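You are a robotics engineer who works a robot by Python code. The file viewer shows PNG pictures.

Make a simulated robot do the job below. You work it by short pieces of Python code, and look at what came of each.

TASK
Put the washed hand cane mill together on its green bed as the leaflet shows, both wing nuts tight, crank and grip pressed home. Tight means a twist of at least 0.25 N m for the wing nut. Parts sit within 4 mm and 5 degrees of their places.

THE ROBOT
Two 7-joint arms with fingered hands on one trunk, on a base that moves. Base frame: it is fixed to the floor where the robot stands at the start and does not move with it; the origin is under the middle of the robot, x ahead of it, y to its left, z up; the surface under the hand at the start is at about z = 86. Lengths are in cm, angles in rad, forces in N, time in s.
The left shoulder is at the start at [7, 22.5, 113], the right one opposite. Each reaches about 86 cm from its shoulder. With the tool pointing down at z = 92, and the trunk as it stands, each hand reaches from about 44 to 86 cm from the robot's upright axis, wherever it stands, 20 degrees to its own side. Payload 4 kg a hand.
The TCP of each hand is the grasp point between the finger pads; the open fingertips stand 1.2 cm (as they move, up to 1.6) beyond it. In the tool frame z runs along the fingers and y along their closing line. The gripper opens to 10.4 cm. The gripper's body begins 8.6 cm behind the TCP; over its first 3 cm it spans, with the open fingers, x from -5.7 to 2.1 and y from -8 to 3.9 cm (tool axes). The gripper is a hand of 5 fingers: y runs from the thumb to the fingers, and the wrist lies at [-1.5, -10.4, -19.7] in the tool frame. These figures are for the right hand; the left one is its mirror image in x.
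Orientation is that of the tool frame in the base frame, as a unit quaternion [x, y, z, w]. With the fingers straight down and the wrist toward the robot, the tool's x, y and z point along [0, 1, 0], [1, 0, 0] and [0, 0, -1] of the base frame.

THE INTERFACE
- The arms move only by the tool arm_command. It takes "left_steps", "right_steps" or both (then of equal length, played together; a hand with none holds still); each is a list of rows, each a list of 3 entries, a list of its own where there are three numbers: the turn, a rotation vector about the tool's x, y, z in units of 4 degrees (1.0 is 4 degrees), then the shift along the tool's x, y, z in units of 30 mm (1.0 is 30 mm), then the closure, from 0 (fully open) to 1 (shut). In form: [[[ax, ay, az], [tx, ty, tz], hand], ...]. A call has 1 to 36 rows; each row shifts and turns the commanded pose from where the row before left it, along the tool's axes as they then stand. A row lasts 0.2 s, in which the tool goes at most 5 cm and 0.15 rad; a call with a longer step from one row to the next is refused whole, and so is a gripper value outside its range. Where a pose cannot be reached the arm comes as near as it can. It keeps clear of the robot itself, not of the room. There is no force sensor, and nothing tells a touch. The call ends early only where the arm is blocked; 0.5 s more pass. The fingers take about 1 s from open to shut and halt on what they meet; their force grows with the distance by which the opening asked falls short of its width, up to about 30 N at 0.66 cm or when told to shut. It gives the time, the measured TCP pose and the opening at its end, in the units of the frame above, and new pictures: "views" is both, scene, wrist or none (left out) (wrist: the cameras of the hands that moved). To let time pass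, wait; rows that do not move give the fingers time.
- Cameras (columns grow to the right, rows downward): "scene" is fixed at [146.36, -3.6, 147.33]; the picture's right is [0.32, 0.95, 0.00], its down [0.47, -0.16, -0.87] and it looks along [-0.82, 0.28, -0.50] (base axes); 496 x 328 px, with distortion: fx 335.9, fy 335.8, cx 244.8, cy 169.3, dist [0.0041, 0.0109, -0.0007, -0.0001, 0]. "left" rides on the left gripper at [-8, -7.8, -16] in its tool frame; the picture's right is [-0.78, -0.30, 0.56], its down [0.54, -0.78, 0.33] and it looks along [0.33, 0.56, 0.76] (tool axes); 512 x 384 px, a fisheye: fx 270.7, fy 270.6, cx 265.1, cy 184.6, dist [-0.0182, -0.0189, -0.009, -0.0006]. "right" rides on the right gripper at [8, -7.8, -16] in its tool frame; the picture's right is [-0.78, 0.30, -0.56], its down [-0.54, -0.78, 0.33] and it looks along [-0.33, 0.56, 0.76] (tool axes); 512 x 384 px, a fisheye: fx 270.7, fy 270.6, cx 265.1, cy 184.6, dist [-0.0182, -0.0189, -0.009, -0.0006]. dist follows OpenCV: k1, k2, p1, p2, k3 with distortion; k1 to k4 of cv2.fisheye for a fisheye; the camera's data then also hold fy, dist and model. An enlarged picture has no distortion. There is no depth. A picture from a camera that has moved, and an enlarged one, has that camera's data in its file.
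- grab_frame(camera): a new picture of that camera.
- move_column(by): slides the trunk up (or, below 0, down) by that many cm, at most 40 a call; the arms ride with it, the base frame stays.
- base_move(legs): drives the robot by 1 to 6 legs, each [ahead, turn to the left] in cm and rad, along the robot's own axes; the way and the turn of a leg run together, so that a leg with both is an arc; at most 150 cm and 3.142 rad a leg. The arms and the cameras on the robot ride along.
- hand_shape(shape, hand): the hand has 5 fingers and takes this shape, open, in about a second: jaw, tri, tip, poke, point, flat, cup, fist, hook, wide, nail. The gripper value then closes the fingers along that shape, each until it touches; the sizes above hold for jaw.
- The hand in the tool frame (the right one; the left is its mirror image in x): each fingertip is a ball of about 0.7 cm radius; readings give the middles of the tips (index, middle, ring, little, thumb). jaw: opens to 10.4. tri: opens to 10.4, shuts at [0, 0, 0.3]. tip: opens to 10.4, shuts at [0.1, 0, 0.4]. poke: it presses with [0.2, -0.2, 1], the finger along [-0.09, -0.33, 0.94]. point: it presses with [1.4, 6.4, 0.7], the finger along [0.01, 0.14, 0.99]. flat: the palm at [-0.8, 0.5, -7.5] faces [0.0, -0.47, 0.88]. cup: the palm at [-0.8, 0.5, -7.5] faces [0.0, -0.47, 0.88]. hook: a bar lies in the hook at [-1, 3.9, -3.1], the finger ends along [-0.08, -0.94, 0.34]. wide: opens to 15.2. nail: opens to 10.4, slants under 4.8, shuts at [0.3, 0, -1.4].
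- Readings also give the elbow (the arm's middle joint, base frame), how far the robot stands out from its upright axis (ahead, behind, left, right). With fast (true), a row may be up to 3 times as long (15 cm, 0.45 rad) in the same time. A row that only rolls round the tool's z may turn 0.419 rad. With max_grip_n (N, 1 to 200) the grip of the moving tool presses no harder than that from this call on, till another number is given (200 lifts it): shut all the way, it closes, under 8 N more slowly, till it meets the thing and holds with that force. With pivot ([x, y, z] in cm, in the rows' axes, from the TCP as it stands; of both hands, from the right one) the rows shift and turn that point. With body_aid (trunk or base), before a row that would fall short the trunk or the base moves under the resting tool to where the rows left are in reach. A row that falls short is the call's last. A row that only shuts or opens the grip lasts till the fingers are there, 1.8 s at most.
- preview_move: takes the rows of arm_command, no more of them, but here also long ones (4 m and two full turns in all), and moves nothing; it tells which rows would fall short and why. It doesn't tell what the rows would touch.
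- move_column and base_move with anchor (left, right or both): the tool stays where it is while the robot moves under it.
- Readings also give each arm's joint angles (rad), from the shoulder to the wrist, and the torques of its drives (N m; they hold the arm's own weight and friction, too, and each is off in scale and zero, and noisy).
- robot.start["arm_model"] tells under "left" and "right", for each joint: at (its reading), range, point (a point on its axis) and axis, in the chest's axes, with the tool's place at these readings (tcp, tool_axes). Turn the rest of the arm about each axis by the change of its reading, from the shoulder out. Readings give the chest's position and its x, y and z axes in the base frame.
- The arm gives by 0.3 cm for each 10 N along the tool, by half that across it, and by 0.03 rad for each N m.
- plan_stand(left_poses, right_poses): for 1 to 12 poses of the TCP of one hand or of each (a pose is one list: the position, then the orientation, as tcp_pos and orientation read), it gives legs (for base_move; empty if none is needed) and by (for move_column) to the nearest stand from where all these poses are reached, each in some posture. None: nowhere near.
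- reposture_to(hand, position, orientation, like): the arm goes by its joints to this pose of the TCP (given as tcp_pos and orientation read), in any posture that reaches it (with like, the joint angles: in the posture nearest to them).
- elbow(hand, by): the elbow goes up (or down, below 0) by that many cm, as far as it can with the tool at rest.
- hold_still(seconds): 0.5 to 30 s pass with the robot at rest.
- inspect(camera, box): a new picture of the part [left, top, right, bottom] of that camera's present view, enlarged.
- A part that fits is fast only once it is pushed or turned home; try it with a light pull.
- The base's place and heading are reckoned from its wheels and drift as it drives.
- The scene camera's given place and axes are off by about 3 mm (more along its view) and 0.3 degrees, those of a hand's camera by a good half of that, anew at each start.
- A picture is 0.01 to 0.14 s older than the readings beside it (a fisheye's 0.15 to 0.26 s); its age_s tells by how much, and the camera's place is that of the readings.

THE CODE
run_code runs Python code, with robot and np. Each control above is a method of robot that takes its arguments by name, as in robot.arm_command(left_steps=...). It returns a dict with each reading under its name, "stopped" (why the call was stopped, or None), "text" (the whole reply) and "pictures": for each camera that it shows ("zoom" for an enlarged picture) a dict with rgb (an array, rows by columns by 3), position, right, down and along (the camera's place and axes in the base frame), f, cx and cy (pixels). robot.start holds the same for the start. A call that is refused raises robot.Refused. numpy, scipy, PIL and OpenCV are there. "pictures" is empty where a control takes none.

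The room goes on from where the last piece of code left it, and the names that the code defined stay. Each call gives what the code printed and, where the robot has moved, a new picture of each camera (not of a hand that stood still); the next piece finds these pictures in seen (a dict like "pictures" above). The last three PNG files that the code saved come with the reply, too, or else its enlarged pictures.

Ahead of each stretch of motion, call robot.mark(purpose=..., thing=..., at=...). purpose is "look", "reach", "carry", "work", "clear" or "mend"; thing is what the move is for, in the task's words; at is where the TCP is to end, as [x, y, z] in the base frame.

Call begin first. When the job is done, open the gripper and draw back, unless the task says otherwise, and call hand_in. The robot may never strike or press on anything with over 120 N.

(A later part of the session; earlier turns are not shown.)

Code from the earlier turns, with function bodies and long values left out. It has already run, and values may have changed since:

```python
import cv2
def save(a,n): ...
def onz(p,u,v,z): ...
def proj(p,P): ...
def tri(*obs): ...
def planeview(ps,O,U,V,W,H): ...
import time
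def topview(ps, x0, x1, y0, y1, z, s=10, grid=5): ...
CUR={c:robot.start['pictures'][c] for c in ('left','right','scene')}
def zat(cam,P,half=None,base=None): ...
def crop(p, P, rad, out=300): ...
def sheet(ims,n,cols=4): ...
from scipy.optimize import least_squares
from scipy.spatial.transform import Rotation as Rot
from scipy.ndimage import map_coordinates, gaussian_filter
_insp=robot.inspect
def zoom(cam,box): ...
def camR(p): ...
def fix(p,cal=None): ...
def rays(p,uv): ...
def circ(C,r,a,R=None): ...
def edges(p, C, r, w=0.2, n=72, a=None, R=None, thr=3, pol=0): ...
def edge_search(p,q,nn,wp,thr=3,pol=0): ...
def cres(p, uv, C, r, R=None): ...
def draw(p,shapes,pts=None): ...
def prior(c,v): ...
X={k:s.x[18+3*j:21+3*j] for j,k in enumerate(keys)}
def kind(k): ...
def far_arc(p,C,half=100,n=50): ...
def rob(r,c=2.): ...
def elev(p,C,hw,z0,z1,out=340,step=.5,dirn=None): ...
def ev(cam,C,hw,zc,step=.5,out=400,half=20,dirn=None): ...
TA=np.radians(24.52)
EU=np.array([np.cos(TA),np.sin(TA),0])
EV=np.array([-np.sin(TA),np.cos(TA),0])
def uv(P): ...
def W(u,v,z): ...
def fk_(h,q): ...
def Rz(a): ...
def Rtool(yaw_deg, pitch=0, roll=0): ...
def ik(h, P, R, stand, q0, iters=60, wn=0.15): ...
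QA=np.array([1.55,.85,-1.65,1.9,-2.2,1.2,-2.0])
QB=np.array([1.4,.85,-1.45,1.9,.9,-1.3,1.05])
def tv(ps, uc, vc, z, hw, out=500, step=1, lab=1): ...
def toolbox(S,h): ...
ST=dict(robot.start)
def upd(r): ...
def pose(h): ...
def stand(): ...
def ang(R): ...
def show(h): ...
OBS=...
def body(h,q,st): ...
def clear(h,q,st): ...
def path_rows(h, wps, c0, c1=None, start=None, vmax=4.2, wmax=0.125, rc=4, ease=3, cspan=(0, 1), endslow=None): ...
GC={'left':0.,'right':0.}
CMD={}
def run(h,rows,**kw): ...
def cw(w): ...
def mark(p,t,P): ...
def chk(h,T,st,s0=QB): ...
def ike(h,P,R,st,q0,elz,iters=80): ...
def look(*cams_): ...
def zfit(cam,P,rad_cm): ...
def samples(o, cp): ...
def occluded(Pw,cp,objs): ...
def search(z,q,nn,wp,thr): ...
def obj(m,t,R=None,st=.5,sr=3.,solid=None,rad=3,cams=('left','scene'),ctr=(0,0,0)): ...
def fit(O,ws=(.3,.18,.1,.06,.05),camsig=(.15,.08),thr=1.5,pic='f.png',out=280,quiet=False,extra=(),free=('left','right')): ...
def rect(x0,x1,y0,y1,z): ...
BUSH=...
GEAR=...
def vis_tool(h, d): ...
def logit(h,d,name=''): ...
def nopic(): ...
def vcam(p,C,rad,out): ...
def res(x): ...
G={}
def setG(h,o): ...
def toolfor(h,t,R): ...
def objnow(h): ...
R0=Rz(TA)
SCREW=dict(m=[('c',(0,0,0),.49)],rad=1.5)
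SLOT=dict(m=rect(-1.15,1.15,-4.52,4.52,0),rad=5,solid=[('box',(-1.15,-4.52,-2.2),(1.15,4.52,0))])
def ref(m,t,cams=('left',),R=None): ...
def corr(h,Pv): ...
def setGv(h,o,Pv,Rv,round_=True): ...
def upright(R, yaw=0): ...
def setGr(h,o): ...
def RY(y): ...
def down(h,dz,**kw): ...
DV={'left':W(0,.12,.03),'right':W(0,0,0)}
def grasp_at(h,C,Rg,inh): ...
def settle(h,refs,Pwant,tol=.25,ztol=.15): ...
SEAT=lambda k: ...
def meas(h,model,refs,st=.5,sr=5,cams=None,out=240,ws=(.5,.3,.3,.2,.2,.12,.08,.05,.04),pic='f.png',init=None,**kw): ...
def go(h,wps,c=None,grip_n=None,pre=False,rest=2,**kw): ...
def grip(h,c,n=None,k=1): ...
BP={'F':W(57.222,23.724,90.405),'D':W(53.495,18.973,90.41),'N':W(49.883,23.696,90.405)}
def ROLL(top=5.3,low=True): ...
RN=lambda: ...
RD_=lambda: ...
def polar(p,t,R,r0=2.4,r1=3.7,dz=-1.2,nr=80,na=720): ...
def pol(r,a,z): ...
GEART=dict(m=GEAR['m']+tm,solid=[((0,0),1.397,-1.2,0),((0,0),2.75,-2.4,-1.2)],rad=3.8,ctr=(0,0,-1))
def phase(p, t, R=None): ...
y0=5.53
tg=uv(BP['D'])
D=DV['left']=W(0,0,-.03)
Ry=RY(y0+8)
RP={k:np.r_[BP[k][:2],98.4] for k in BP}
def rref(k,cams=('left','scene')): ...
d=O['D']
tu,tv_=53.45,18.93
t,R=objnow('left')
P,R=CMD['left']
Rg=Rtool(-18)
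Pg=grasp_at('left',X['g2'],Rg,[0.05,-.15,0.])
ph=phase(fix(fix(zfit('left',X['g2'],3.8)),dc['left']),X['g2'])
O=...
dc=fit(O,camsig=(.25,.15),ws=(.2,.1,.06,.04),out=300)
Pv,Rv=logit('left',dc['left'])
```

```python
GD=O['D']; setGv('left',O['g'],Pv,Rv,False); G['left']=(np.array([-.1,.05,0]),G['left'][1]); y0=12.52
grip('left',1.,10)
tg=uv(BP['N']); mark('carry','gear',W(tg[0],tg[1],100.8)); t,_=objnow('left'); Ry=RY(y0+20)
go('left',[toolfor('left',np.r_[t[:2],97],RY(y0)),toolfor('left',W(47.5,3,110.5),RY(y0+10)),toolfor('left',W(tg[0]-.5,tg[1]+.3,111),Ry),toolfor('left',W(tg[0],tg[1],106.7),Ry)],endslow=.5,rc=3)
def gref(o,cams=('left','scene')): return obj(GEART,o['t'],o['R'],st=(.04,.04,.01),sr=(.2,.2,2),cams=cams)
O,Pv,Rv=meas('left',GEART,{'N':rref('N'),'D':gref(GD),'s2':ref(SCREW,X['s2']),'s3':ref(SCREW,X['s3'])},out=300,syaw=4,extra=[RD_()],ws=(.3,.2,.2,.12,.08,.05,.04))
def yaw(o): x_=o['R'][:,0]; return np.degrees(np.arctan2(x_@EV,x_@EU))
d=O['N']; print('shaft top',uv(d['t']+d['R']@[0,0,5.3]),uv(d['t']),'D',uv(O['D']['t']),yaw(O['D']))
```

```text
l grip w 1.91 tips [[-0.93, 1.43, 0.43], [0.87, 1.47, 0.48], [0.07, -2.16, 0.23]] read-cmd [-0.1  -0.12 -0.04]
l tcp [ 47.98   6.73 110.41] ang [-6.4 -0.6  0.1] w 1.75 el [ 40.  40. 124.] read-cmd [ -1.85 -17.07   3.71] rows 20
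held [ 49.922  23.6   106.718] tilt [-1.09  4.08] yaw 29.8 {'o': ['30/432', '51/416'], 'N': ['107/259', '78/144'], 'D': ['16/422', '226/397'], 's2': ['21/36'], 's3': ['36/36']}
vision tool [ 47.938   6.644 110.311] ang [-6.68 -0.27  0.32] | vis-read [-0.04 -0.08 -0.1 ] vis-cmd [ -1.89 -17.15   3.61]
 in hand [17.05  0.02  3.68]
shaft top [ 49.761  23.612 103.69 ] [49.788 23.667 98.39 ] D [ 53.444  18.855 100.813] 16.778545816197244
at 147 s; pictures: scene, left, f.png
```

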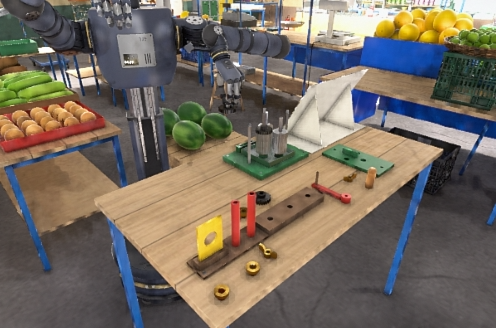

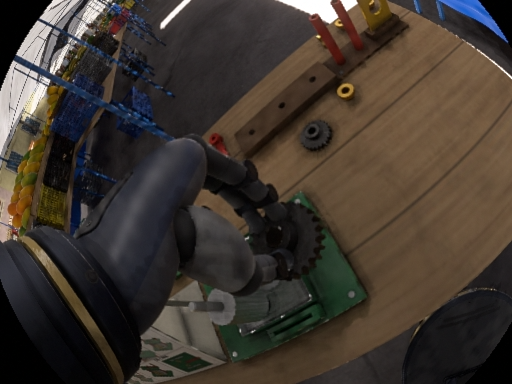

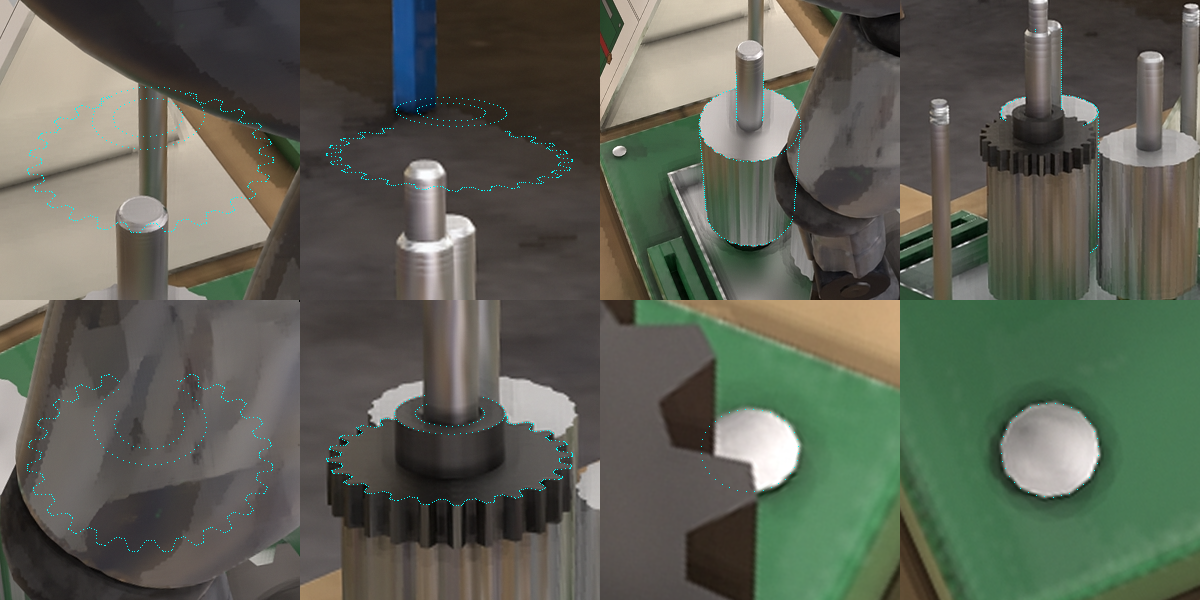

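```python
print(ST['left_joint angles'])
CMD['left']=pose('left')
def go(h,wps,c=None,grip_n=None,pre=False,rest=2,**kw):
    rows,poses=path_rows(h,wps,GC[h],c,start=CMD.get(h),**kw)
    rows+=[[[0,0,0],[0,0,0],rows[-1][2]]]*rest
    txt=robot.preview_move(**{h+'_steps':rows[:36]})['text'].split('\nleft fingertips')[0].split('\nright fingertips')[0][:600]
    if pre: print(len(rows),txt); return poses
    if not txt.startswith('every row is in reach'): raise RuntimeError('preview: '+txt)
    r=run(h,rows,**({'max_grip_n':grip_n} if grip_n else {})); CMD[h]=poses[-1]
    P,R=pose(h); print(h[0],'tcp',uv(P).round(2),'ang',ang(R).round(1),'w',ST[h+'_grip_width'],'el',uv(np.array(ST[h+'_elbow'])).round(0),'read-cmd',uv(P-CMD[h][0]).round(2),'rows',len(rows))
    if np.linalg.norm(P-CMD[h][0])>1.5 or r.get('stopped'): CMD[h]=(P,R); raise RuntimeError('short: '+r['text'][:300])
    return r
wp=[toolfor('left',W(53,16,111),RY(y0+15)),toolfor('left',W(tg[0]+.6,tg[1]+.3,110.5),Ry),toolfor('left',W(tg[0],tg[1],106.7),Ry)]
go('left',wp,pre=True,rc=2); nopic()
```

```text
[1.18, 1.197, -1.044, 2.508, 0.969, -1.752, 1.464]
11 every row is in reach
at 147 s; pictures: scene, n.png
```

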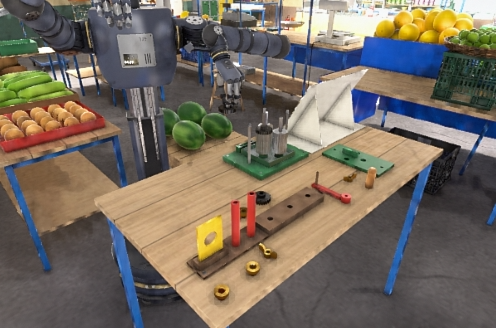

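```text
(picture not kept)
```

```python
go('left',wp,rc=2,endslow=.5)
O,Pv,Rv=meas('left',GEART,{'N':rref('N',('left',)),'D':gref(GD),'s2':ref(SCREW,X['s2']),'s3':ref(SCREW,X['s3'])},out=300,syaw=4,extra=[RD_()],ws=(.4,.3,.2,.2,.12,.08,.05,.04))
d=O['N']; print('shaft top',uv(d['t']+d['R']@[0,0,5.3]),uv(d['t']),'D',uv(O['D']['t']),yaw(O['D']))
```

```text
l tcp [ 49.76  23.73 106.77] ang [ 2.1 -0.2 -0.5] w 1.75 el [ 22.  50. 134.] read-cmd [-0.07 -0.06  0.07] rows 12
held [ 49.824  23.899 106.583] tilt [1.9  0.36] yaw 34.5 {'o': ['86/475', '89/411'], 'N': ['94/184'], 'D': ['325/421', '229/396'], 's2': ['24/36'], 's3': ['36/36']}
vision tool [ 49.629  24.038 106.922] ang [ 2.09 -0.17 -0.43] | vis-read [-0.13  0.31  0.15] vis-cmd [-0.2   0.24  0.22]
 in hand [-0.14  0.19  0.34]
shaft top [ 49.834  23.725 103.704] [49.807 23.696 98.404] D [ 53.444  18.93  100.8  ] 16.6543710002225
at 150 s; pictures: scene, left, f.png
```

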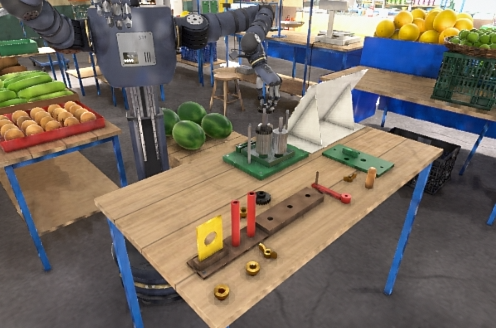

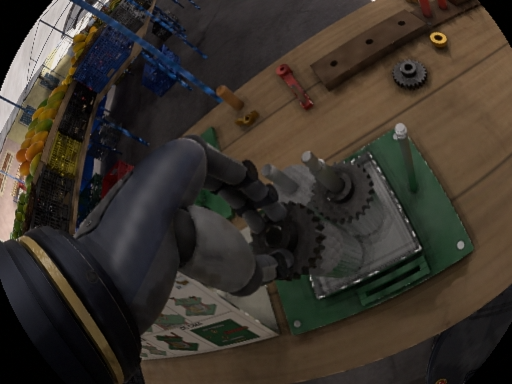

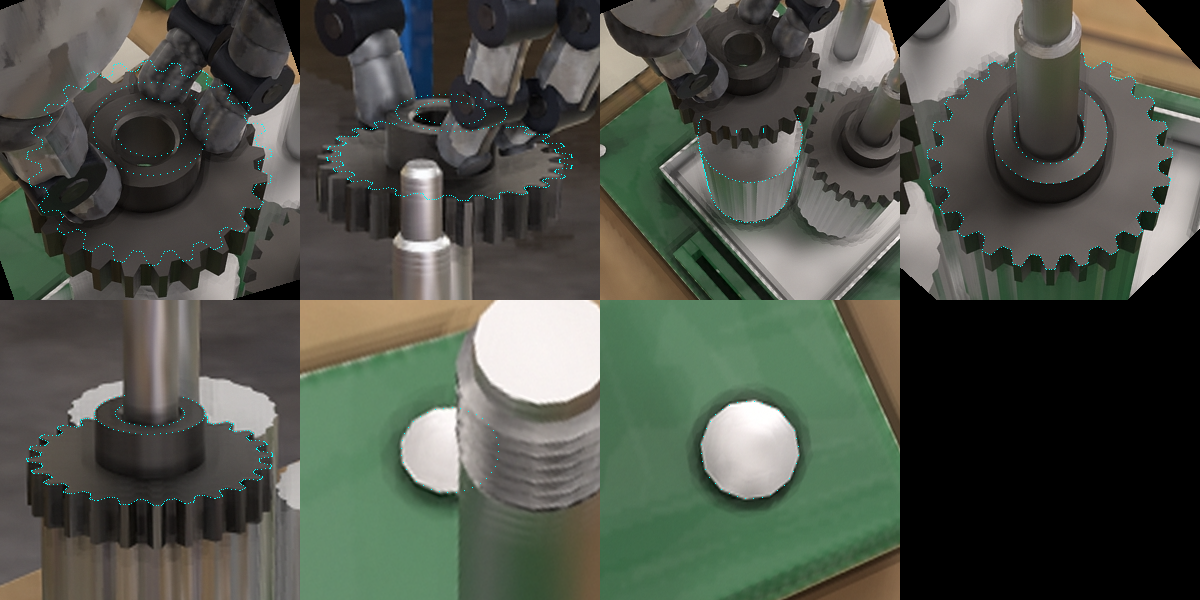

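```python
def grad(z):
    if 'G2' not in z:
        f=np.sqrt(z['rgb'].astype(np.float32)*255); z['G2']=np.concatenate([gaussian_filter(f,(2.,2.,0),order=(0,1,0)),gaussian_filter(f,(2.,2.,0),order=(1,0,0))],2)
    return z['G2']
def coarse(o,dc,rng=(.45,.45,.3),step=.075,yaws=(0,),tilts=((0,0),),extra=(),top=1):
    # per-camera score maps over image shifts, combined over a 3D grid of offsets
    g=np.stack(np.meshgrid(*[np.arange(-r,r+1e-6,step) for r in rng],indexing='ij'),-1).reshape(-1,3); res_=[]
    for yw in yaws:
      for tl in tilts:
        R=Rot.from_rotvec(np.radians(tl[0])*EV-np.radians(tl[1])*EU).as_matrix()@o['R']@Rz(np.radians(yw)); oo=dict(o,R=R); tot=0
        for c,z in o['z'].items():
            p=fix(fix(z),dc.get(c,np.zeros(6))); P,T=samples(oo,p['position']); Pw=P@R.T+o['t']; ok=~occluded(Pw,p['position'],[oo]+list(extra)); Pw=Pw[ok]; T=T[ok]
            q=proj(p,Pw); t=proj(p,Pw+.01*T@R.T)-q; t/=np.linalg.norm(t,axis=1)[:,None]; Gm=grad(z); H,Wd=Gm.shape[:2]
            sh=np.round(proj(p,o['t']+g)-proj(p,o['t'])).astype(int); us,inv=np.unique(sh,axis=0,return_inverse=True)
            qq=np.round(q).astype(int)[None]+us[:,None]; v=Gm[np.clip(qq[...,1],0,H-1),np.clip(qq[...,0],0,Wd-1)]
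            gn=np.linalg.norm(v[...,:3]*t[None,:,1:]-v[...,3:]*t[None,:,:1],axis=2); gt=np.linalg.norm(v[...,:3]*t[None,:,:1]+v[...,3:]*t[None,:,1:],axis=2)
            tot=tot+np.sqrt(np.clip(gn-gt,0,8)).mean(1)[inv.ravel()]
        i=tot.argmax(); res_.append((tot[i],o['t']+g[i],R))
    b=max(res_,key=lambda a:a[0]); o['t']=b[1].copy(); o['R']=b[2]; o['t0']=o['t'].copy(); o['R0']=o['R'].copy(); return b[0]
def meas(h,model,refs,st=.3,sr=4,cams=None,out=240,ws=(.15,.12,.08,.06,.04),pic='f.png',init=None,yaws=(0,),tilts=((0,0),),rng=(.6,.6,.375),syaw=.01,extra=(),showall=False):
    cams=cams or (h,'scene'); look(*cams); t,R=init or objnow(h)
    o=obj(model,t,R,st=st,sr=(sr,sr,syaw),cams=cams); o['z']={c:zfit(c,o['t']+o['R']@o['ctr'],o['rad']+.3) for c in cams}
    dc=fit(refs,ws=(.35,.2,.1),camsig=(.25,.15),quiet=True,pic=None,extra=list(extra)+[o]) if refs else {}
    coarse(o,dc,rng,yaws=yaws,tilts=tilts,extra=list(extra)+list(refs.values()))
    O={'o':o}; O.update(refs)
    dc=fit(O,out=out,ws=ws,camsig=(.25,.15),quiet=True,pic=pic,extra=extra,dc0=dc,only=None if showall else ['o']); ax=o['R'][:,2]
    print('held',uv(o['t']),'tilt',np.degrees([ax@EU,ax@EV]).round(2),'yaw',round(yaw(o),1),{k:list(v.get('q',{}).values()) for k,v in O.items()})
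    Pv,Rv=logit(h,dc[h]); print(' in hand',(Rv.T@(o['t']-Pv)).round(2)); return O,Pv,Rv
def fit(O,ws=(.3,.18,.1,.06,.05),camsig=(.15,.08),thr=1.5,pic='f.png',out=280,quiet=False,extra=(),free=('left','right'),dc0=None,only=None):
    cs=sorted({c for o in O.values() for c in o['cams']}); dc={c:np.array((dc0 or {}).get(c,np.zeros(6))) for c in cs}; ks=list(O)
    for o in O.values():
        if 'z' not in o: o['z']={c:zfit(c,o['t']+o['R']@o['ctr'],o['rad']) for c in o['cams']}
    def cam(z,d): return fix(fix(z),d)
    for w in ws:
        D=[]
        for k,o in O.items():
            for c,z in o['z'].items():
                p=cam(z,dc[c]); P,T=samples(o,p['position']); Pw=P@o['R'].T+o['t']; ok=~occluded(Pw,p['position'],list(O.values())+list(extra)); P,T,Pw=P[ok],T[ok],Pw[ok]
                if len(P)==0: continue
                q=proj(p,Pw); t=proj(p,Pw+.01*T@o['R'].T)-q; t/=np.linalg.norm(t,axis=1)[:,None]; nn=np.stack([t[:,1],-t[:,0]],1)
                ppc=p['f']/np.dot(o['t']-p['position'],p['along']); e,ok=search(z,q,nn,max(w*ppc,1.5),thr)
                D.append((k,c,P[ok],nn[ok],e[ok],ppc,len(P),fix(z)))
        def unpack(x):
            ps={k:(O[k]['t0']+x[6*i:6*i+3],Rot.from_rotvec(x[6*i+3:6*i+6]).as_matrix()@O[k]['R0']) for i,k in enumerate(ks)}
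            return ps,{c:x[6*len(ks)+6*i:6*len(ks)+6*i+6] for i,c in enumerate(cs)}
        def res(x,raw=False):
            ps,d=unpack(x); r=[x[6*i:6*i+6]/np.r_[O[k]['st'],O[k]['sr']] for i,k in enumerate(ks)]
            r+=[np.r_[d[c][:3]/np.radians(camsig[0]),d[c][3:]/camsig[1]]*(1 if c in free else 20) for c in cs]; rr=[]
            for k,c,P,nn,e,ppc,n,fz in D:
                if len(P)==0: rr.append(np.zeros(0)); continue
                rr.append(((proj(fix(fz,d[c]),P@ps[k][1].T+ps[k][0])-e)*nn).sum(1)/ppc)
            if raw: return rr
            return np.concatenate(r+[rob(a/max(.012,w/8))*.5 for a in rr])
        x0=np.concatenate([np.r_[O[k]['t']-O[k]['t0'],Rot.from_matrix(O[k]['R']@O[k]['R0'].T).as_rotvec()] for k in ks]+[dc[c] for c in cs])
        s=least_squares(res,x0,x_scale='jac',max_nfev=12); ps,dc=unpack(s.x)
        for k in ks: O[k]['t'],O[k]['R']=ps[k]
    rr=res(s.x,True); ims=[]
    for (k,c,P,nn,e,ppc,n,fz),a in zip(D,rr):
        o=O[k]; o.setdefault('q',{})[c]='%d/%d'%((abs(a)<.03).sum(),n)
        if pic and (only is None or k in only):
            p=cam(o['z'][c],dc[c]); C=o['t']+o['R']@o['ctr']; vc=vcam(p,C,o['rad'],out); vc['rgb']=crop(p,C,o['rad'],out).copy()
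            Pa,_=samples(o,p['position']); Pw=Pa@o['R'].T+o['t']; Pw=Pw[~occluded(Pw,p['position'],list(O.values())+list(extra))]
            ims.append(draw(vc,[Pw])['rgb'])
    if pic: sheet(ims,pic,min(len(ims),4))
    else: nopic()
    if not quiet:
        for k,o in O.items():
            ax=o['R'][:,2]
            if o['st'].max()>.005 or o['sr'].max()>.005: print(k,uv(o['t']),'tilt',np.degrees([ax@EU,ax@EV]).round(2),'yaw',round(yaw(o),2),o.get('q'))
            else: print(k,o.get('q'),end=' ')
        for c in cs:
            if c in free: print(' cam',c,np.degrees(dc[c][:3]).round(2),dc[c][3:].round(2))
    return dc
import os
def nopic():
    for n in('f.png','g.png'): pass
    save(np.zeros((8,8,3),np.uint8),'f.png')
t0=time.time()
O,Pv,Rv=meas('left',GEART,{'N':rref('N',('left',)),'D':gref(GD),'s2':ref(SCREW,X['s2']),'s3':ref(SCREW,X['s3'])},out=330,syaw=3,extra=[RD_()],yaws=np.arange(-6,8,1.5))
d=O['N']; print('shaft top',uv(d['t']+d['R']@[0,0,5.3]),uv(d['t']),'D',uv(O['D']['t']),yaw(O['D']),time.time()-t0)
```

```text
held [ 49.573  23.828 106.444] tilt [1.49 0.79] yaw 26.2 {'o': ['251/475', '197/417'], 'N': ['86/173'], 'D': ['318/421', '226/397'], 's2': ['23/36'], 's3': ['36/36']}
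vision tool [ 49.648  24.064 106.905] ang [ 2.07 -0.21 -0.51] | vis-read [-0.11  0.33  0.14] vis-cmd [-0.18  0.27  0.21]
 in hand [-0.23 -0.08  0.46]
shaft top [ 49.83   23.737 103.703] [49.808 23.702 98.403] D [ 53.45   18.941 100.802] 16.64643080192158 20.381115198135376
at 150 s; pictures: f.png
```

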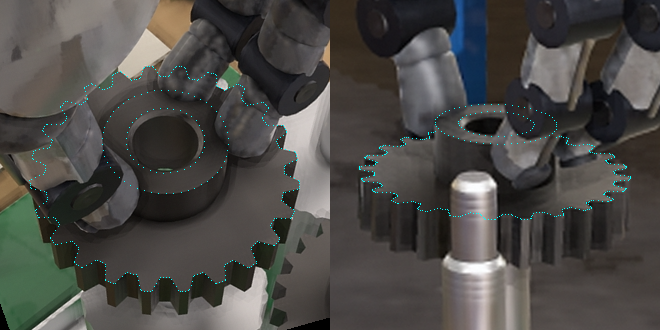

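```python
o=O['o']; P,R=CMD['left']; G['left']=(R.T@(o['t']-P),R.T@o['R']); Ry=RY(20.65); tu,tv_=49.83,23.72
go('left',[toolfor('left',W(tu,tv_,106.35),Ry),toolfor('left',W(tu-.01,tv_-.01,100.85),Ry)],vmax=1.3,rc=.1,wmax=.1,ease=3)
O,Pv,Rv=meas('left',GEART,{'D':gref(GD),'s3':ref(SCREW,X['s3']),'slot':ref(SLOT,W(44.05,19.03,90.3))},out=330,syaw=3,extra=[RD_(),RN()],yaws=np.arange(-6,8,1.5),rng=(.3,.3,.9)); print(yaw(O['D']))
```

```text
l tcp [ 49.98  23.47 101.13] ang [-2.9  1.2  0.7] w 1.75 el [ 24.  49. 133.] read-cmd [-0.09 -0.18  0.02] rows 10
held [ 49.988  23.572 100.913] tilt [-0.02 -0.89] yaw 20.7 {'o': ['222/418', '134/308'], 'D': ['326/422', '222/398'], 's3': ['34/36'], 'slot': ['132/136']}
vision tool [ 50.038  23.562 101.109] ang [-3.14  1.2   0.84] | vis-read [ 0.06  0.1  -0.02] vis-cmd [-0.03 -0.09 -0.  ]
 in hand [ 0.   -0.06  0.19]
16.489056185089638
at 152 s; pictures: scene, left, f.png
```

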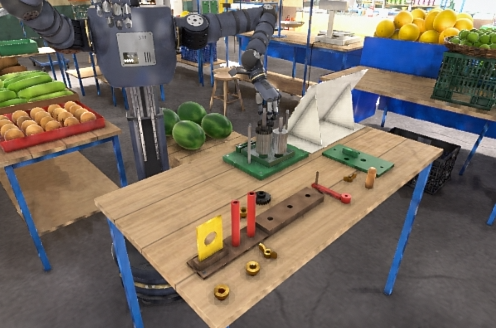

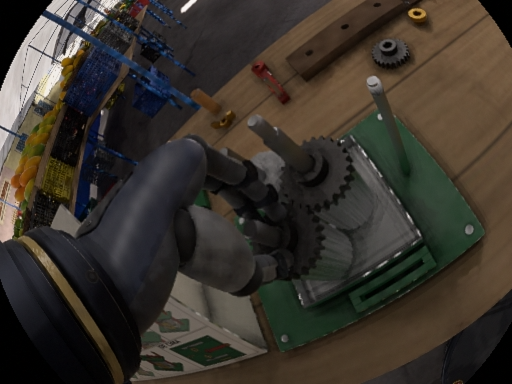

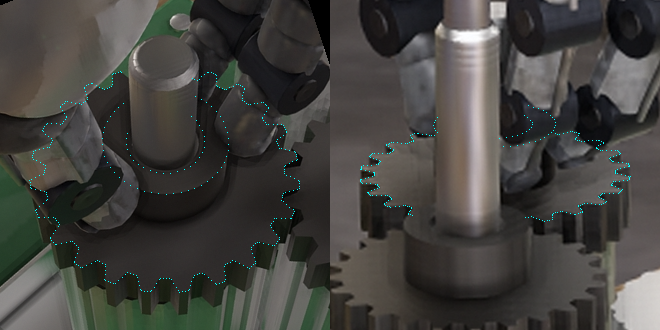

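```python
mark('clear','gear',CMD['left'][0]+[0,0,25])
grip('left',cw(3.9))
look('left','scene')
O={'N':obj(GEART,O['o']['t']-[0,0,.1],O['o']['R'],st=.2,sr=(1,1,3)),'D':gref(GD),'s3':ref(SCREW,X['s3']),'slot':ref(SLOT,W(44.05,19.03,90.3))}
dc=fit(O,camsig=(.25,.15),ws=(.2,.15,.1,.06,.04),out=330,extra=[RD_(),RN()],only=['N']); GN=O['N']; GD=O['D']
def S_(su,sv,hd,z): c=W(su,sv,0); return (c[0],c[1],TA+np.radians(hd),z)
for k in('u1','u2','yel','grip'): OBS.pop(k,None)
def chest_clear(h,q):
    S=body(h,q,(0,0,0,0))[9:]; d=np.maximum(np.abs(S[:,:3]-[1,0,-5])-[12,16,17],0); return (np.linalg.norm(d,axis=1)-S[:,3]).min()
def chk(h,T,st,seeds=(QB,QA)):
    for n,P,yw in T:
        o=''
        for s0 in seeds:
            q,err,mg,pts=ik(h,W(*P),Rtool(*np.atleast_1d(yw)),st,s0); c=clear(h,q,st)
            o+=' | e%.1f mg%.2f(j%d) %s %.0f ch%.0f el%s'%(err,mg.min(),mg.argmin()+1,c[0],c[1],chest_clear(h,q),np.round(uv(pts[3])).astype(int))
        print(n,yw,o)
T2=[('g3',(71,.2,88.5),15),('F',(57.2,23.7,101),10),('yel',(81.5,-28,96),0),('slot',(44,19,97),0),('slothi',(44,19,104),0),('u2',(81.5,-20,99),10),('pRhi',(53.5,11.5,116),20),('pLhi',(53.5,31.5,116),45),('pL',(53.5,31.5,100),45)]
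T3=[('top',(73,45.3,89),90),('topb',(53.5,25,104),0),('topbh',(53.5,25,110),0),('b6',(91,-32,88),0),('b2',(73.5,-9.8,88),10),('N',(49.8,23.7,103.4),20),('n1',(83.7,30.9,88),40),('ck',(89.5,19.2,88),45),('ckb',(53.5,19,108),135),('grip',(90,31.5,92),40),('gripb',(53.5,7.8,116),20)]
print('S2'); chk('right',T2,S_(12,4.4,20,126))
print('S3'); chk('right',T3,S_(20,7.3,20,122))
```

```text
l grip w 3.83 tips [[-0.86, 2.69, 0.39], [0.81, 2.73, 0.4], [-0.03, -2.68, 0.28]] read-cmd [-0.1  -0.21  0.02]
N [ 49.97   23.568 100.817] tilt [-0.1  -0.06] yaw 20.08 {'left': '274/419', 'scene': '137/305'}
D [ 53.512  18.889 100.815] tilt [-0.07  0.01] yaw 16.48 {'left': '333/421', 'scene': '198/398'}
s3 {'left': '34/36'} slot {'left': '135/136'}  cam left [ 0.06 -0.06  0.22] [-0.06  0.02  0.1 ]
S2
g3 15  | e0.0 mg0.62(j4) postR 6 ch24 el[ 51 -33 114] | e0.0 mg0.27(j5) postR 6 ch24 el[ 53 -32 118]
F 10  | e0.0 mg0.41(j6) D -0 ch20 el[ 59  -8 126] | e0.0 mg0.56(j2) D -0 ch20 el[ 58  -6 132]
yel 0  | e0.0 mg0.96(j4) postR 35 ch33 el[ 44 -42 123] | e0.0 mg0.59(j7) postR 35 ch33 el[ 44 -42 124]
slot 0  | e0.0 mg0.24(j6) N 6 ch6 el[ 56  -1 127] | e0.0 mg0.29(j2) N 6 ch6 el[ 54   2 134]
slothi 0  | e0.0 mg0.32(j4) D 9 ch6 el[ 54  -1 138] | e0.0 mg0.32(j4) D 9 ch6 el[ 52   0 141]
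u2 10  | e0.0 mg0.88(j4) postR 30 ch32 el[ 46 -41 122] | e0.0 mg0.53(j7) postR 30 ch33 el[ 46 -41 124]
pRhi 20  | e0.0 mg0.19(j4) D 16 ch13 el[ 56 -22 139] | e0.0 mg0.19(j4) D 16 ch13 el[ 55 -22 140]
pLhi 45  | e0.0 mg0.55(j2) leaf 12 ch21 el[ 57  -6 134] | e0.0 mg0.55(j2) leaf 12 ch20 el[ 56  -7 138]
pL 45  | e0.0 mg0.55(j2) postL 2 ch21 el[ 58  -6 120] | e0.0 mg0.52(j2) postL 2 ch21 el[ 58  -5 128]
S3
top 90  | e0.0 mg0.16(j2) postR 5 ch19 el[ 59   8 113] | e31.6 mg0.00(j7) D 4 ch18 el[ 57  12 115]
topb 0  | e0.0 mg0.36(j2) D 4 ch9 el[ 61   2 137] | e0.0 mg0.34(j2) D 4 ch9 el[ 59   2 139]
topbh 0  | e0.0 mg0.40(j2) D 9 ch9 el[ 58  -1 142] | e0.0 mg0.40(j2) D 9 ch9 el[ 58  -1 143]
b6 0  | e0.0 mg1.18(j2) postR 29 ch33 el[ 52 -39 118] | e0.0 mg0.31(j7) postR 29 ch33 el[ 52 -39 119]
b2 10  | e0.0 mg0.31(j4) postR 15 ch22 el[ 51 -40 118] | e0.0 mg0.26(j5) postR 15 ch22 el[ 51 -40 118]
N 20  | e0.0 mg0.25(j4) D 4 ch5 el[ 62   0 135] | e0.0 mg0.25(j4) D 4 ch5 el[ 61   0 138]
n1 40  | e0.0 mg0.60(j2) postR 12 ch22 el[ 65  -5 110] | e0.0 mg0.59(j2) F 13 ch23 el[ 66  -5 117]
ck 45  | e0.0 mg0.88(j2) F 18 ch24 el[ 65 -14 111] | e0.0 mg0.30(j7) F 18 ch26 el[ 67 -14 118]
ckb 135  | e0.0 mg0.48(j4) D 6 ch16 el[ 67 -17 119] | e19.8 mg0.00(j7) D 6 ch16 el[ 63  -9 106]
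grip 40  | e0.0 mg0.49(j2) postR 13 ch22 el[ 65  -1 114] | e0.0 mg0.33(j7) postR 16 ch23 el[ 65  -1 118]
gripb 20  | e3.2 mg0.00(j4) D 18 ch4 el[ 59 -24 139] | e3.2 mg0.00(j4) D 18 ch4 el[ 59 -24 139]
at 154 s; pictures: scene, left, f.png
```

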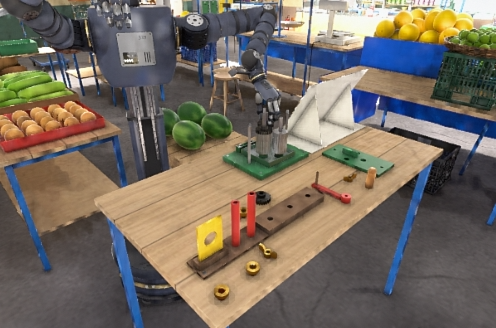

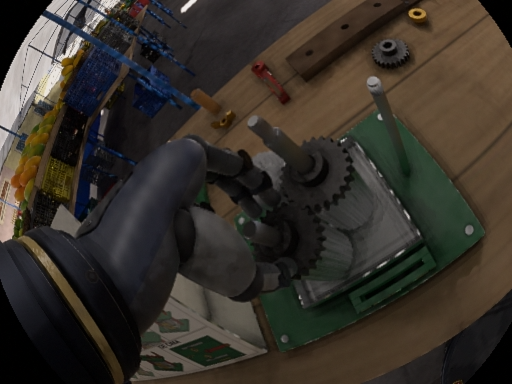

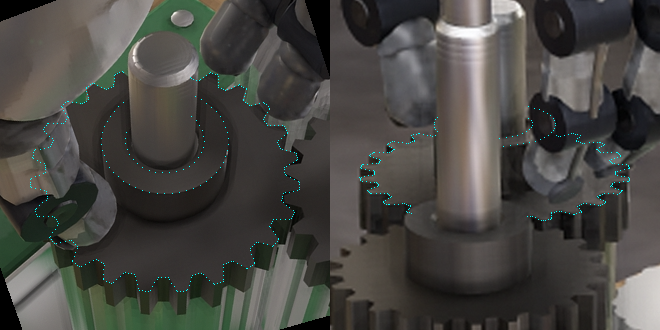

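```python
P,R=CMD['left']; Pp=np.array([42,34,128.])
mark('clear','gear',Pp)
go('left',[(np.r_[P[:2]+EU[:2]*0,105],R),(W(53,24,113),Rtool(-15)),(Pp,Rtool(-84.5))],rest=0,rc=2)
mark('reach','gear',X['g3'])
r=upd(robot.base_move(legs=[[0,np.radians(44.5)],[12.8,0]])); print(r['text'][:200]); print(ST['robot x, y, heading'],ST['chest position'],stand()); show('left'); show('right')
look('left','right','scene')
```

```text
l tcp [ 52.09  13.36 128.  ] ang [-84.3  -0.   -0.1] w 3.82 el [ 38.  42. 128.] read-cmd [-0.23 -0.15  0.  ] rows 16
clock: 161.3
left_tcp_pos: [15.64, 62.45, 127.89]
left_orientation: [0.795, 0.606, 0.0, 0.002]
left_grip_width: 3.82
left_shape: tri
left_fingertips: [[-0.86, 2.69, 0.39], [0.81, 2.73, 0.4], [2.49, -0
[8.93, 8.82, 0.769] [9.34, 8.98, 128.49] (9.34, 8.98, np.float64(0.773447668049479), 128.49)
left tcp [ 40.147  50.327 127.89 ] ang [-39.89   0.05  -0.22] w 3.82 q [ 1.33  1.32 -0.64  1.83  2.01 -1.67 -0.38] el [  9.  61. 128.] chest 128.49 t 161.3
right tcp [ 70.823  22.134 138.36 ] ang [19.68 -0.16  0.01] w 10.37 q [ 1.96  0.19 -1.19  1.14 -1.94  1.76 -2.27] el [ 56.  -8. 142.] chest 128.49 t 161.3
at 161 s; pictures: scene, right, left
```

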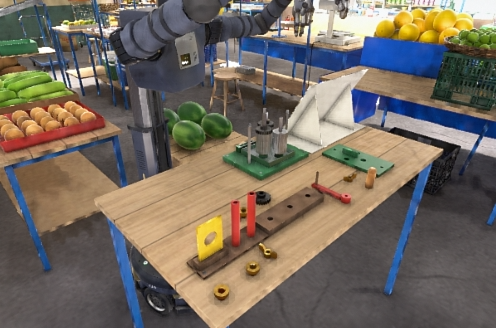

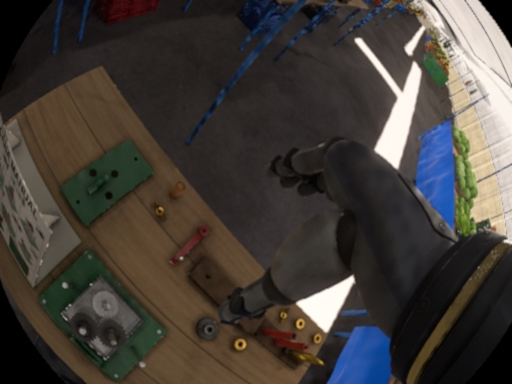

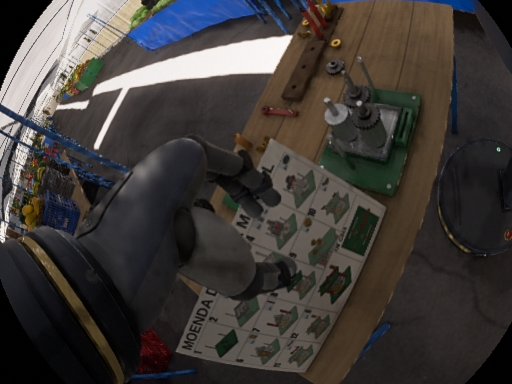

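```python
OFFR=np.eye(3); OFFT=np.zeros(3)
def tow(p):
    if p['cam']=='scene': return p
    p['position']=OFFR@np.array(p['position'])+OFFT
    for k in('right','down','along'): p[k]=OFFR@np.array(p[k])
    return p
def zoom(cam,box):
    p=dict(_insp(camera=cam,box=[int(round(b)) for b in box])['pictures']['zoom']); p['cam']=cam; return tow(p)
def look(*cams_):
    for c in cams_:
        p=dict(robot.grab_frame(camera=c)['pictures'][c]); p['cam']=c; CUR[c]=tow(p)
def pose(h): return OFFR@np.array(ST[h+'_tcp_pos'],float)+OFFT,OFFR@Rot.from_quat(ST[h+'_orientation']).as_matrix()
def stand():
    c=OFFR@ST['chest position']+OFFT; a=OFFR@ST['chest axes'][0]; return (c[0],c[1],np.arctan2(a[1],a[0]),c[2])
def repos(h,P,R,like):
    r=upd(robot.reposture_to(hand=h,position=(OFFR.T@(P-OFFT)).tolist(),orientation=Rot.from_matrix(OFFR.T@R).as_quat().tolist(),like=list(map(float,like)))); CMD[h]=(P,R); show(h); return r
look('left','right','scene')
L=[('right',X['s2']),('right',X['s4']),('right',X['b2']),('right',X['g3']),('left',X['s3']),('left',X['s4']),('left',X['b2']),('left',X['g3'])]
ims=[]
for c,P in L:
    im=crop(fix(zfit(c,P,3)),P,3,200).copy(); cv2.drawMarker(im,(100,100),(0,255,255),0,10,1); ims.append(im)
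sheet(ims,'f.png')
```

```text
at 161 s; pictures: f.png
```

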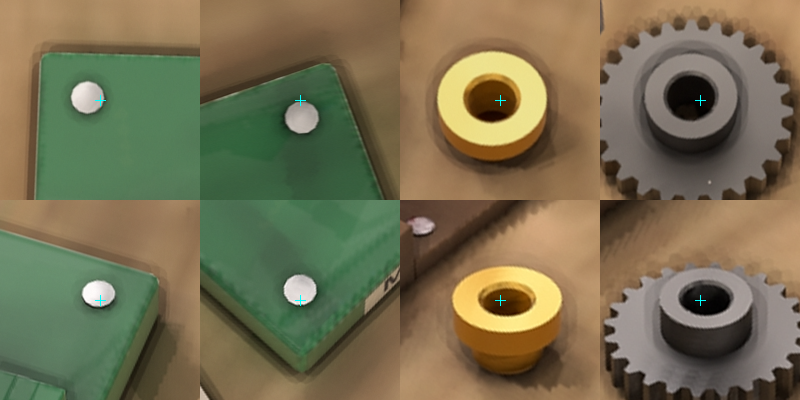

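```python
CMD.pop('right',None); CMD.pop('left',None)
O={'s1':ref(SCREW,X['s1'],('right',)),'s2':ref(SCREW,X['s2'],('right','left')),'s3':ref(SCREW,X['s3'],('left',)),'s4':ref(SCREW,X['s4'],('right','left')),'b2':ref(BUSH,X['b2'],('right','left')),'g3':ref(GEAR,X['g3'],('right','left')),'slot':ref(SLOT,W(44.05,19.03,90.3),('left',)),'ck':ref(dict(m=[('c',(0,0,0),1.498)],rad=2.2),X['ck'],('right',))}
DC=fit(O,ws=(.6,.5,.3,.15,.08,.05),camsig=(.4,.3),pic=None)
for h in('right','left'): logit(h,DC[h])
def fz(c,P,r): return fix(fix(zfit(c,P,r)),DC.get(c,np.zeros(6)))
sheet([tv(fz('right',W(76.5,45,87.3),14),76.5,45.5,87.3,13,520,lab=2),tv(fz('scene',W(76.5,45,87.3),14),76.5,45.5,87.3,13,520,lab=2),tv(fz('right',W(86,24,87.3),11),85,25,87.1,10,520,lab=2),
 tv(fz('right',W(86,-24,88),13),86,-24,88.2,11,520,lab=2),tv(fz('scene',W(86,-24,88),13),86,-24,88.2,11,520,lab=2),ev('scene',W(81.5,-28,0),7,92,1,520,half=36,dirn=EV)],'f.png',3)
```

```text
s1 {'right': '36/36'} s2 {'right': '36/36', 'left': '0/36'} s3 {'left': '36/36'} s4 {'right': '36/36', 'left': '36/36'} b2 {'right': '137/145', 'left': '127/146'} g3 {'right': '58/91', 'left': '58/91'} slot {'left': '44/136'} ck {'right': '55/59'}  cam left [-0.08 -0.38 -0.12] [ 0.34  0.26 -0.48]
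 cam right [ 0.35  0.12 -0.03] [-0.24  0.29 -0.79]
vision tool [ 70.128  22.226 138.777] ang [19.86  0.15  0.11] | vis-read [-0.69  0.09  0.42]
vision tool [ 39.605  50.548 128.039] ang [-39.63   0.35  -0.14] | vis-read [-0.54  0.22  0.15]
at 161 s; pictures: f.png
```

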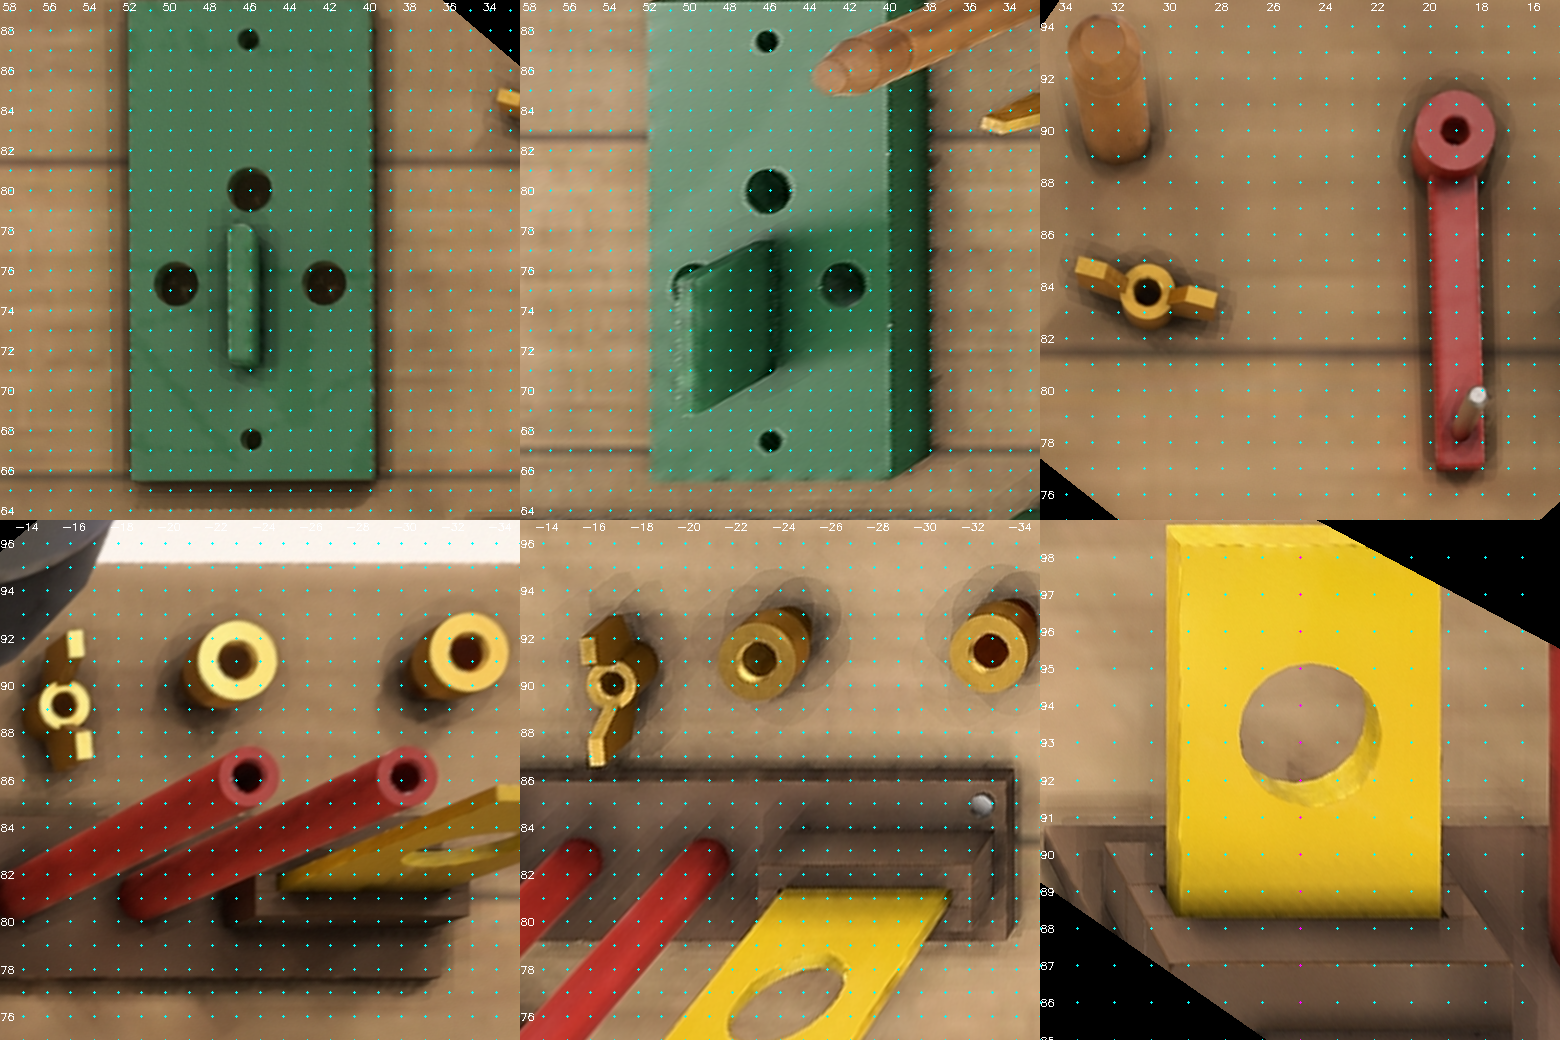

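```python
OFFR=Rz(np.radians(.2)); c=np.array([*W(55,35,0)]); OFFT=W(-.6,.15,.15)+c-OFFR@c
X['b5']=W(91.05,-23.0,88.214); X['b6']=W(91.45,-32.8,88.214); X['u2']=W(81.5,-19.93,100.12)
OBS.update({'u1':((81.5,-14.4),100.1,1),'u2':((81.5,-19.9),100.1,1),'yel':((81.5,-28),98.7,3.5)})
CMD['left']=pose('left')
Rg=Rtool(15); Ph=X['g3']+[0,0,12]
q1,err,mg,pts=ike('right',Ph,Rg,stand(),QB,120); print(q1,err,mg)
q0=np.array(ST['right_joint angles']); st=stand(); SL=body('left',np.array(ST['left_joint angles']),st)
for t in np.linspace(0,1,9):
    q=q0+(q1-q0)*t; p,R,pts,ax=fk_('right',q); Pw=Rz(st[2])@p+[st[0],st[1],st[3]]; S=body('right',q,st)
    print(uv(Pw).round(0),clear('right',q,st),(np.linalg.norm(S[:,None,:3]-SL[None,:,:3],axis=2)-S[:,3:]-SL[:,3]).min().round(0))
nopic()
```

```text
[ 1.084  0.993 -1.25   2.009  0.72  -1.291  1.134] 2.1785122685888876e-05 [1.883 1.395 1.316 0.504 2.142 0.716 1.868]
[ 70.  22. 139.] ('postR', np.float64(34.4)) 32.0
[ 67.  30. 137.] ('leaf', np.float64(31.7)) 33.0
[ 63.  33. 140.] ('leaf', np.float64(29.1)) 33.0
[ 65.  32. 144.] ('leaf', np.float64(29.0)) 33.0
[ 71.  28. 145.] ('u2', np.float64(29.1)) 33.0
[ 79.  23. 138.] ('D', np.float64(24.5)) 33.0
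[ 83.  16. 126.] ('D', np.float64(17.3)) 33.0
[ 80.   8. 112.] ('postR', np.float64(14.9)) 33.0
[ 71.   0. 101.] ('postR', np.float64(13.9)) 33.0
at 161 s; pictures: f.png
```

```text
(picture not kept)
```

```python
mark('reach','gear',X['g3'])
repos('right',Ph,Rg,q1)
upd(robot.hand_shape(shape='tri',hand='right')); GC['right']=0; print(ST['right_fingertips'])
look('right','scene','left')
O={'g3':ref(GEAR,X['g3'],('right',)),'s2':ref(SCREW,X['s2'],('right',)),'ck':ref(dict(m=[('c',(0,0,0),1.498)],rad=2.2),X['ck'],('right',))}
dc=fit(O,ws=(.5,.3,.15,.08,.05),camsig=(.3,.2),out=200); Pv,Rv=logit('right',dc['right'])
ph=phase(fix(fix(zfit('right',X['g3'],3.8)),dc['right']),X['g3']); print(ph)
```

```text
right tcp [ 70.987   0.231 100.38 ] ang [15.01 -0.24  0.1 ] w 10.37 q [ 1.03  0.98 -1.18  2.    0.71 -1.31  1.1 ] el [ 52. -33. 119.] chest 128.46 t 166.5
[[0.82, 5.77, 0.28], [-0.88, 5.89, 0.4], [-2.51, -0.73, -5.33], [-3.76, -0.9, -5.68], [0.03, -6.05, 0.16]]
g3 {'right': '62/91'} s2 {'right': '36/36'} ck {'right': '57/59'}  cam right [-0.02  0.05 -0.03] [-0.1  -0.34  0.38]
vision tool [ 71.402   0.462 100.187] ang [15.   -0.06  0.02] | vis-read [ 0.4   0.23 -0.22] vis-cmd [ 0.45  0.23 -0.33]
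(np.float64(5.25), np.float64(2.34))
at 167 s; pictures: scene, right, f.png
```

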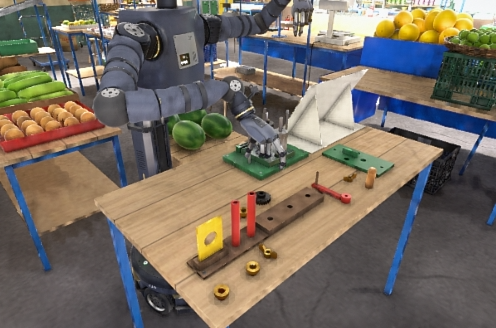

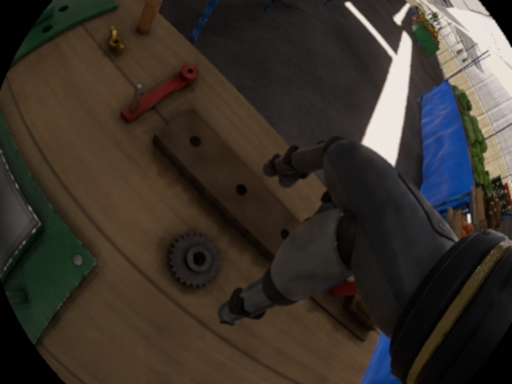

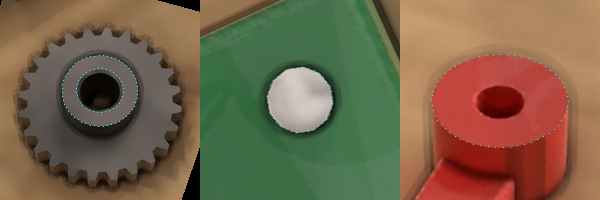

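```python
dd=W(.4,.22,-.25); OFFT=OFFT+dd; CMD['right']=(CMD['right'][0]+dd,CMD['right'][1]); CMD['left']=pose('left')
Pg=grasp_at('right',X['g3'],Rg,[0,-.1,-.05])
go('right',[(Pg,Rg)],c=cw(4.6),cspan=(0,.7),endslow=.5)
look('right','scene')
O={'g':obj(GEART,X['g3'],RY(5.25),st=.004,sr=(.01,.01,2),cams=('right',)),'s2':ref(SCREW,X['s2'],('right',))}
dc=fit(O,ws=(.3,.2,.1,.06,.04),camsig=(.25,.15),out=200,pic=None); Pv,Rv=logit('right',dc['right']); print(Rv.T@(O['g']['t']-Pv))
def tipview(h,dc,Pv,Rv,rad=4,out=400,cams=None,C=None):
    ims=[]; C=Pv if C is None else C
    for c in cams or (h,'scene'):
        p=fix(fix(zfit(c,C,rad)),dc.get(c,np.zeros(6))); im=crop(p,C,rad,out).copy(); vc=vcam(p,C,rad,out)
        for t in ST[h+'_fingertips']:
            Pw=Pv+Rv@t; u_,v_=proj(vc,Pw)[0]; cv2.circle(im,(int(u_),int(v_)),int(.65*vc['f']/np.linalg.norm(Pw-p['position'])),(0,255,255),1)
        ims.append(im)
    return ims
sheet(tipview('right',dc,Pv,Rv),'f.png',2)
```

```text
r tcp [71.01  0.29 88.41] ang [15.  -0.2  0. ] w 4.42 el [ 50. -33. 115.] read-cmd [-0.04  0.04 -0.06] rows 9
g [70.952  0.226 88.515] tilt [-0.  0.] yaw 5.26 {'right': '309/475'}
s2 {'right': '36/36'}  cam right [-0.04  0.01 -0.04] [ 0.07  0.02 -0.  ]
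vision tool [71.022  0.216 88.446] ang [15.01 -0.19 -0.04] | vis-read [ 0.01 -0.08  0.04] vis-cmd [-0.03 -0.04 -0.02]
[ 0.028 -0.065 -0.069]
at 169 s; pictures: scene, right, f.png
```

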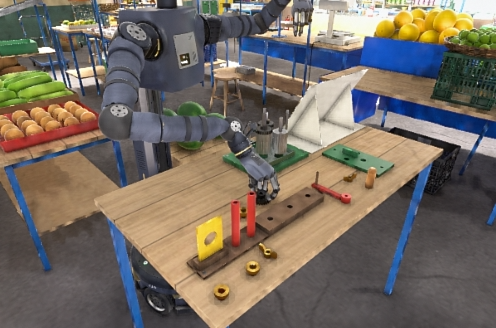

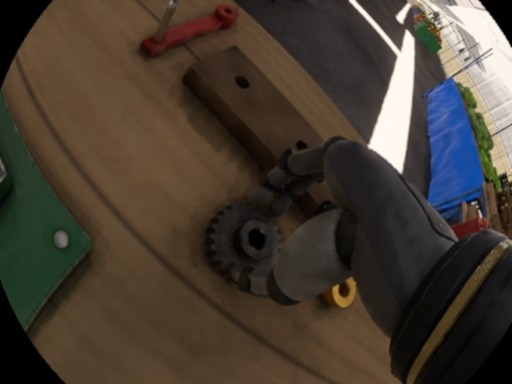

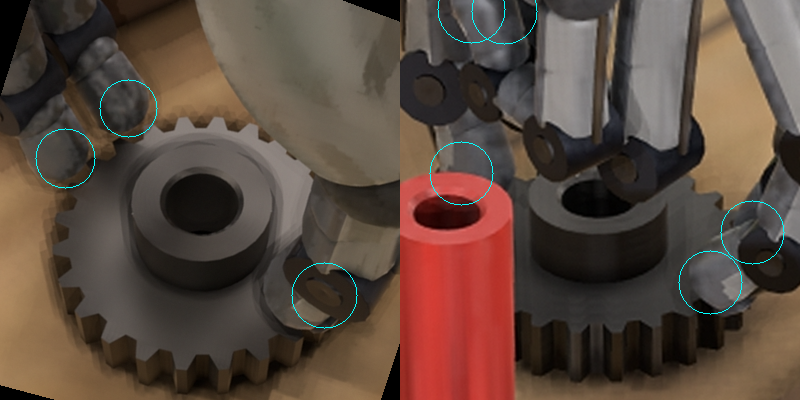

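```python
setGv('right',O['g'],Pv,Rv,False); G['right']=(np.array([.1,0,0.1]),G['right'][1]); y0=5.26
grip('right',1.,13)
tg=uv(BP['F']); mark('carry','gear',W(tg[0],tg[1],100.8)); t,_=objnow('right'); Ry=RY(y0)
go('right',[toolfor('right',W(70,3,99),Ry),toolfor('right',W(63,21,107.5),Ry),toolfor('right',W(tg[0],tg[1],107.5),Ry),toolfor('right',W(tg[0],tg[1],106.7),Ry)],endslow=.6,rc=3)
O,Pv,Rv=meas('right',GEART,{'F':rref('F',('right','left')),'N':gref(GN,('right','left')),'D':gref(GD,('left',)),'s1':ref(SCREW,X['s1'],('right',)),'s4':ref(SCREW,X['s4'],('right','left'))},cams=('right','scene','left'),out=330,syaw=3,extra=[RD_(),RN()],yaws=np.arange(-6,8,1.5))
d=O['F']; print('shaft top',uv(d['t']+d['R']@[0,0,5.3]),uv(d['t']),'D',uv(O['D']['t']),yaw(O['D']))
```

```text
r grip w 1.54 tips [[0.86, 1.29, 0.32], [-1.01, 1.34, 0.43], [-0.04, -2.2, 0.35]] read-cmd [-0.04  0.07 -0.02]
r tcp [ 57.22  23.72 106.84] ang [15.  -0.1  0.1] w 1.54 el [ 58.  -9. 119.] read-cmd [-0.03  0.09  0.04] rows 15
held [ 57.219  23.609 106.774] tilt [0.68 0.37] yaw 6.2 {'o': ['248/475', '205/416', '240/475'], 'F': ['95/185', '120/232'], 'N': ['322/456', '306/424'], 'D': ['271/394'], 's1': ['36/36'], 's4': ['36/36', '36/36']}
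vision tool [ 57.273  23.664 106.871] ang [15.06 -0.11  0.16] | vis-read [ 0.05 -0.06  0.03] vis-cmd [0.02 0.04 0.07]
 in hand [-0.04 -0.07  0.1 ]
shaft top [ 57.173  23.719 103.715] [57.155 23.751 98.415] D [ 53.44   18.925 100.809] 16.539637270294772
at 175 s; pictures: scene, right, f.png
```

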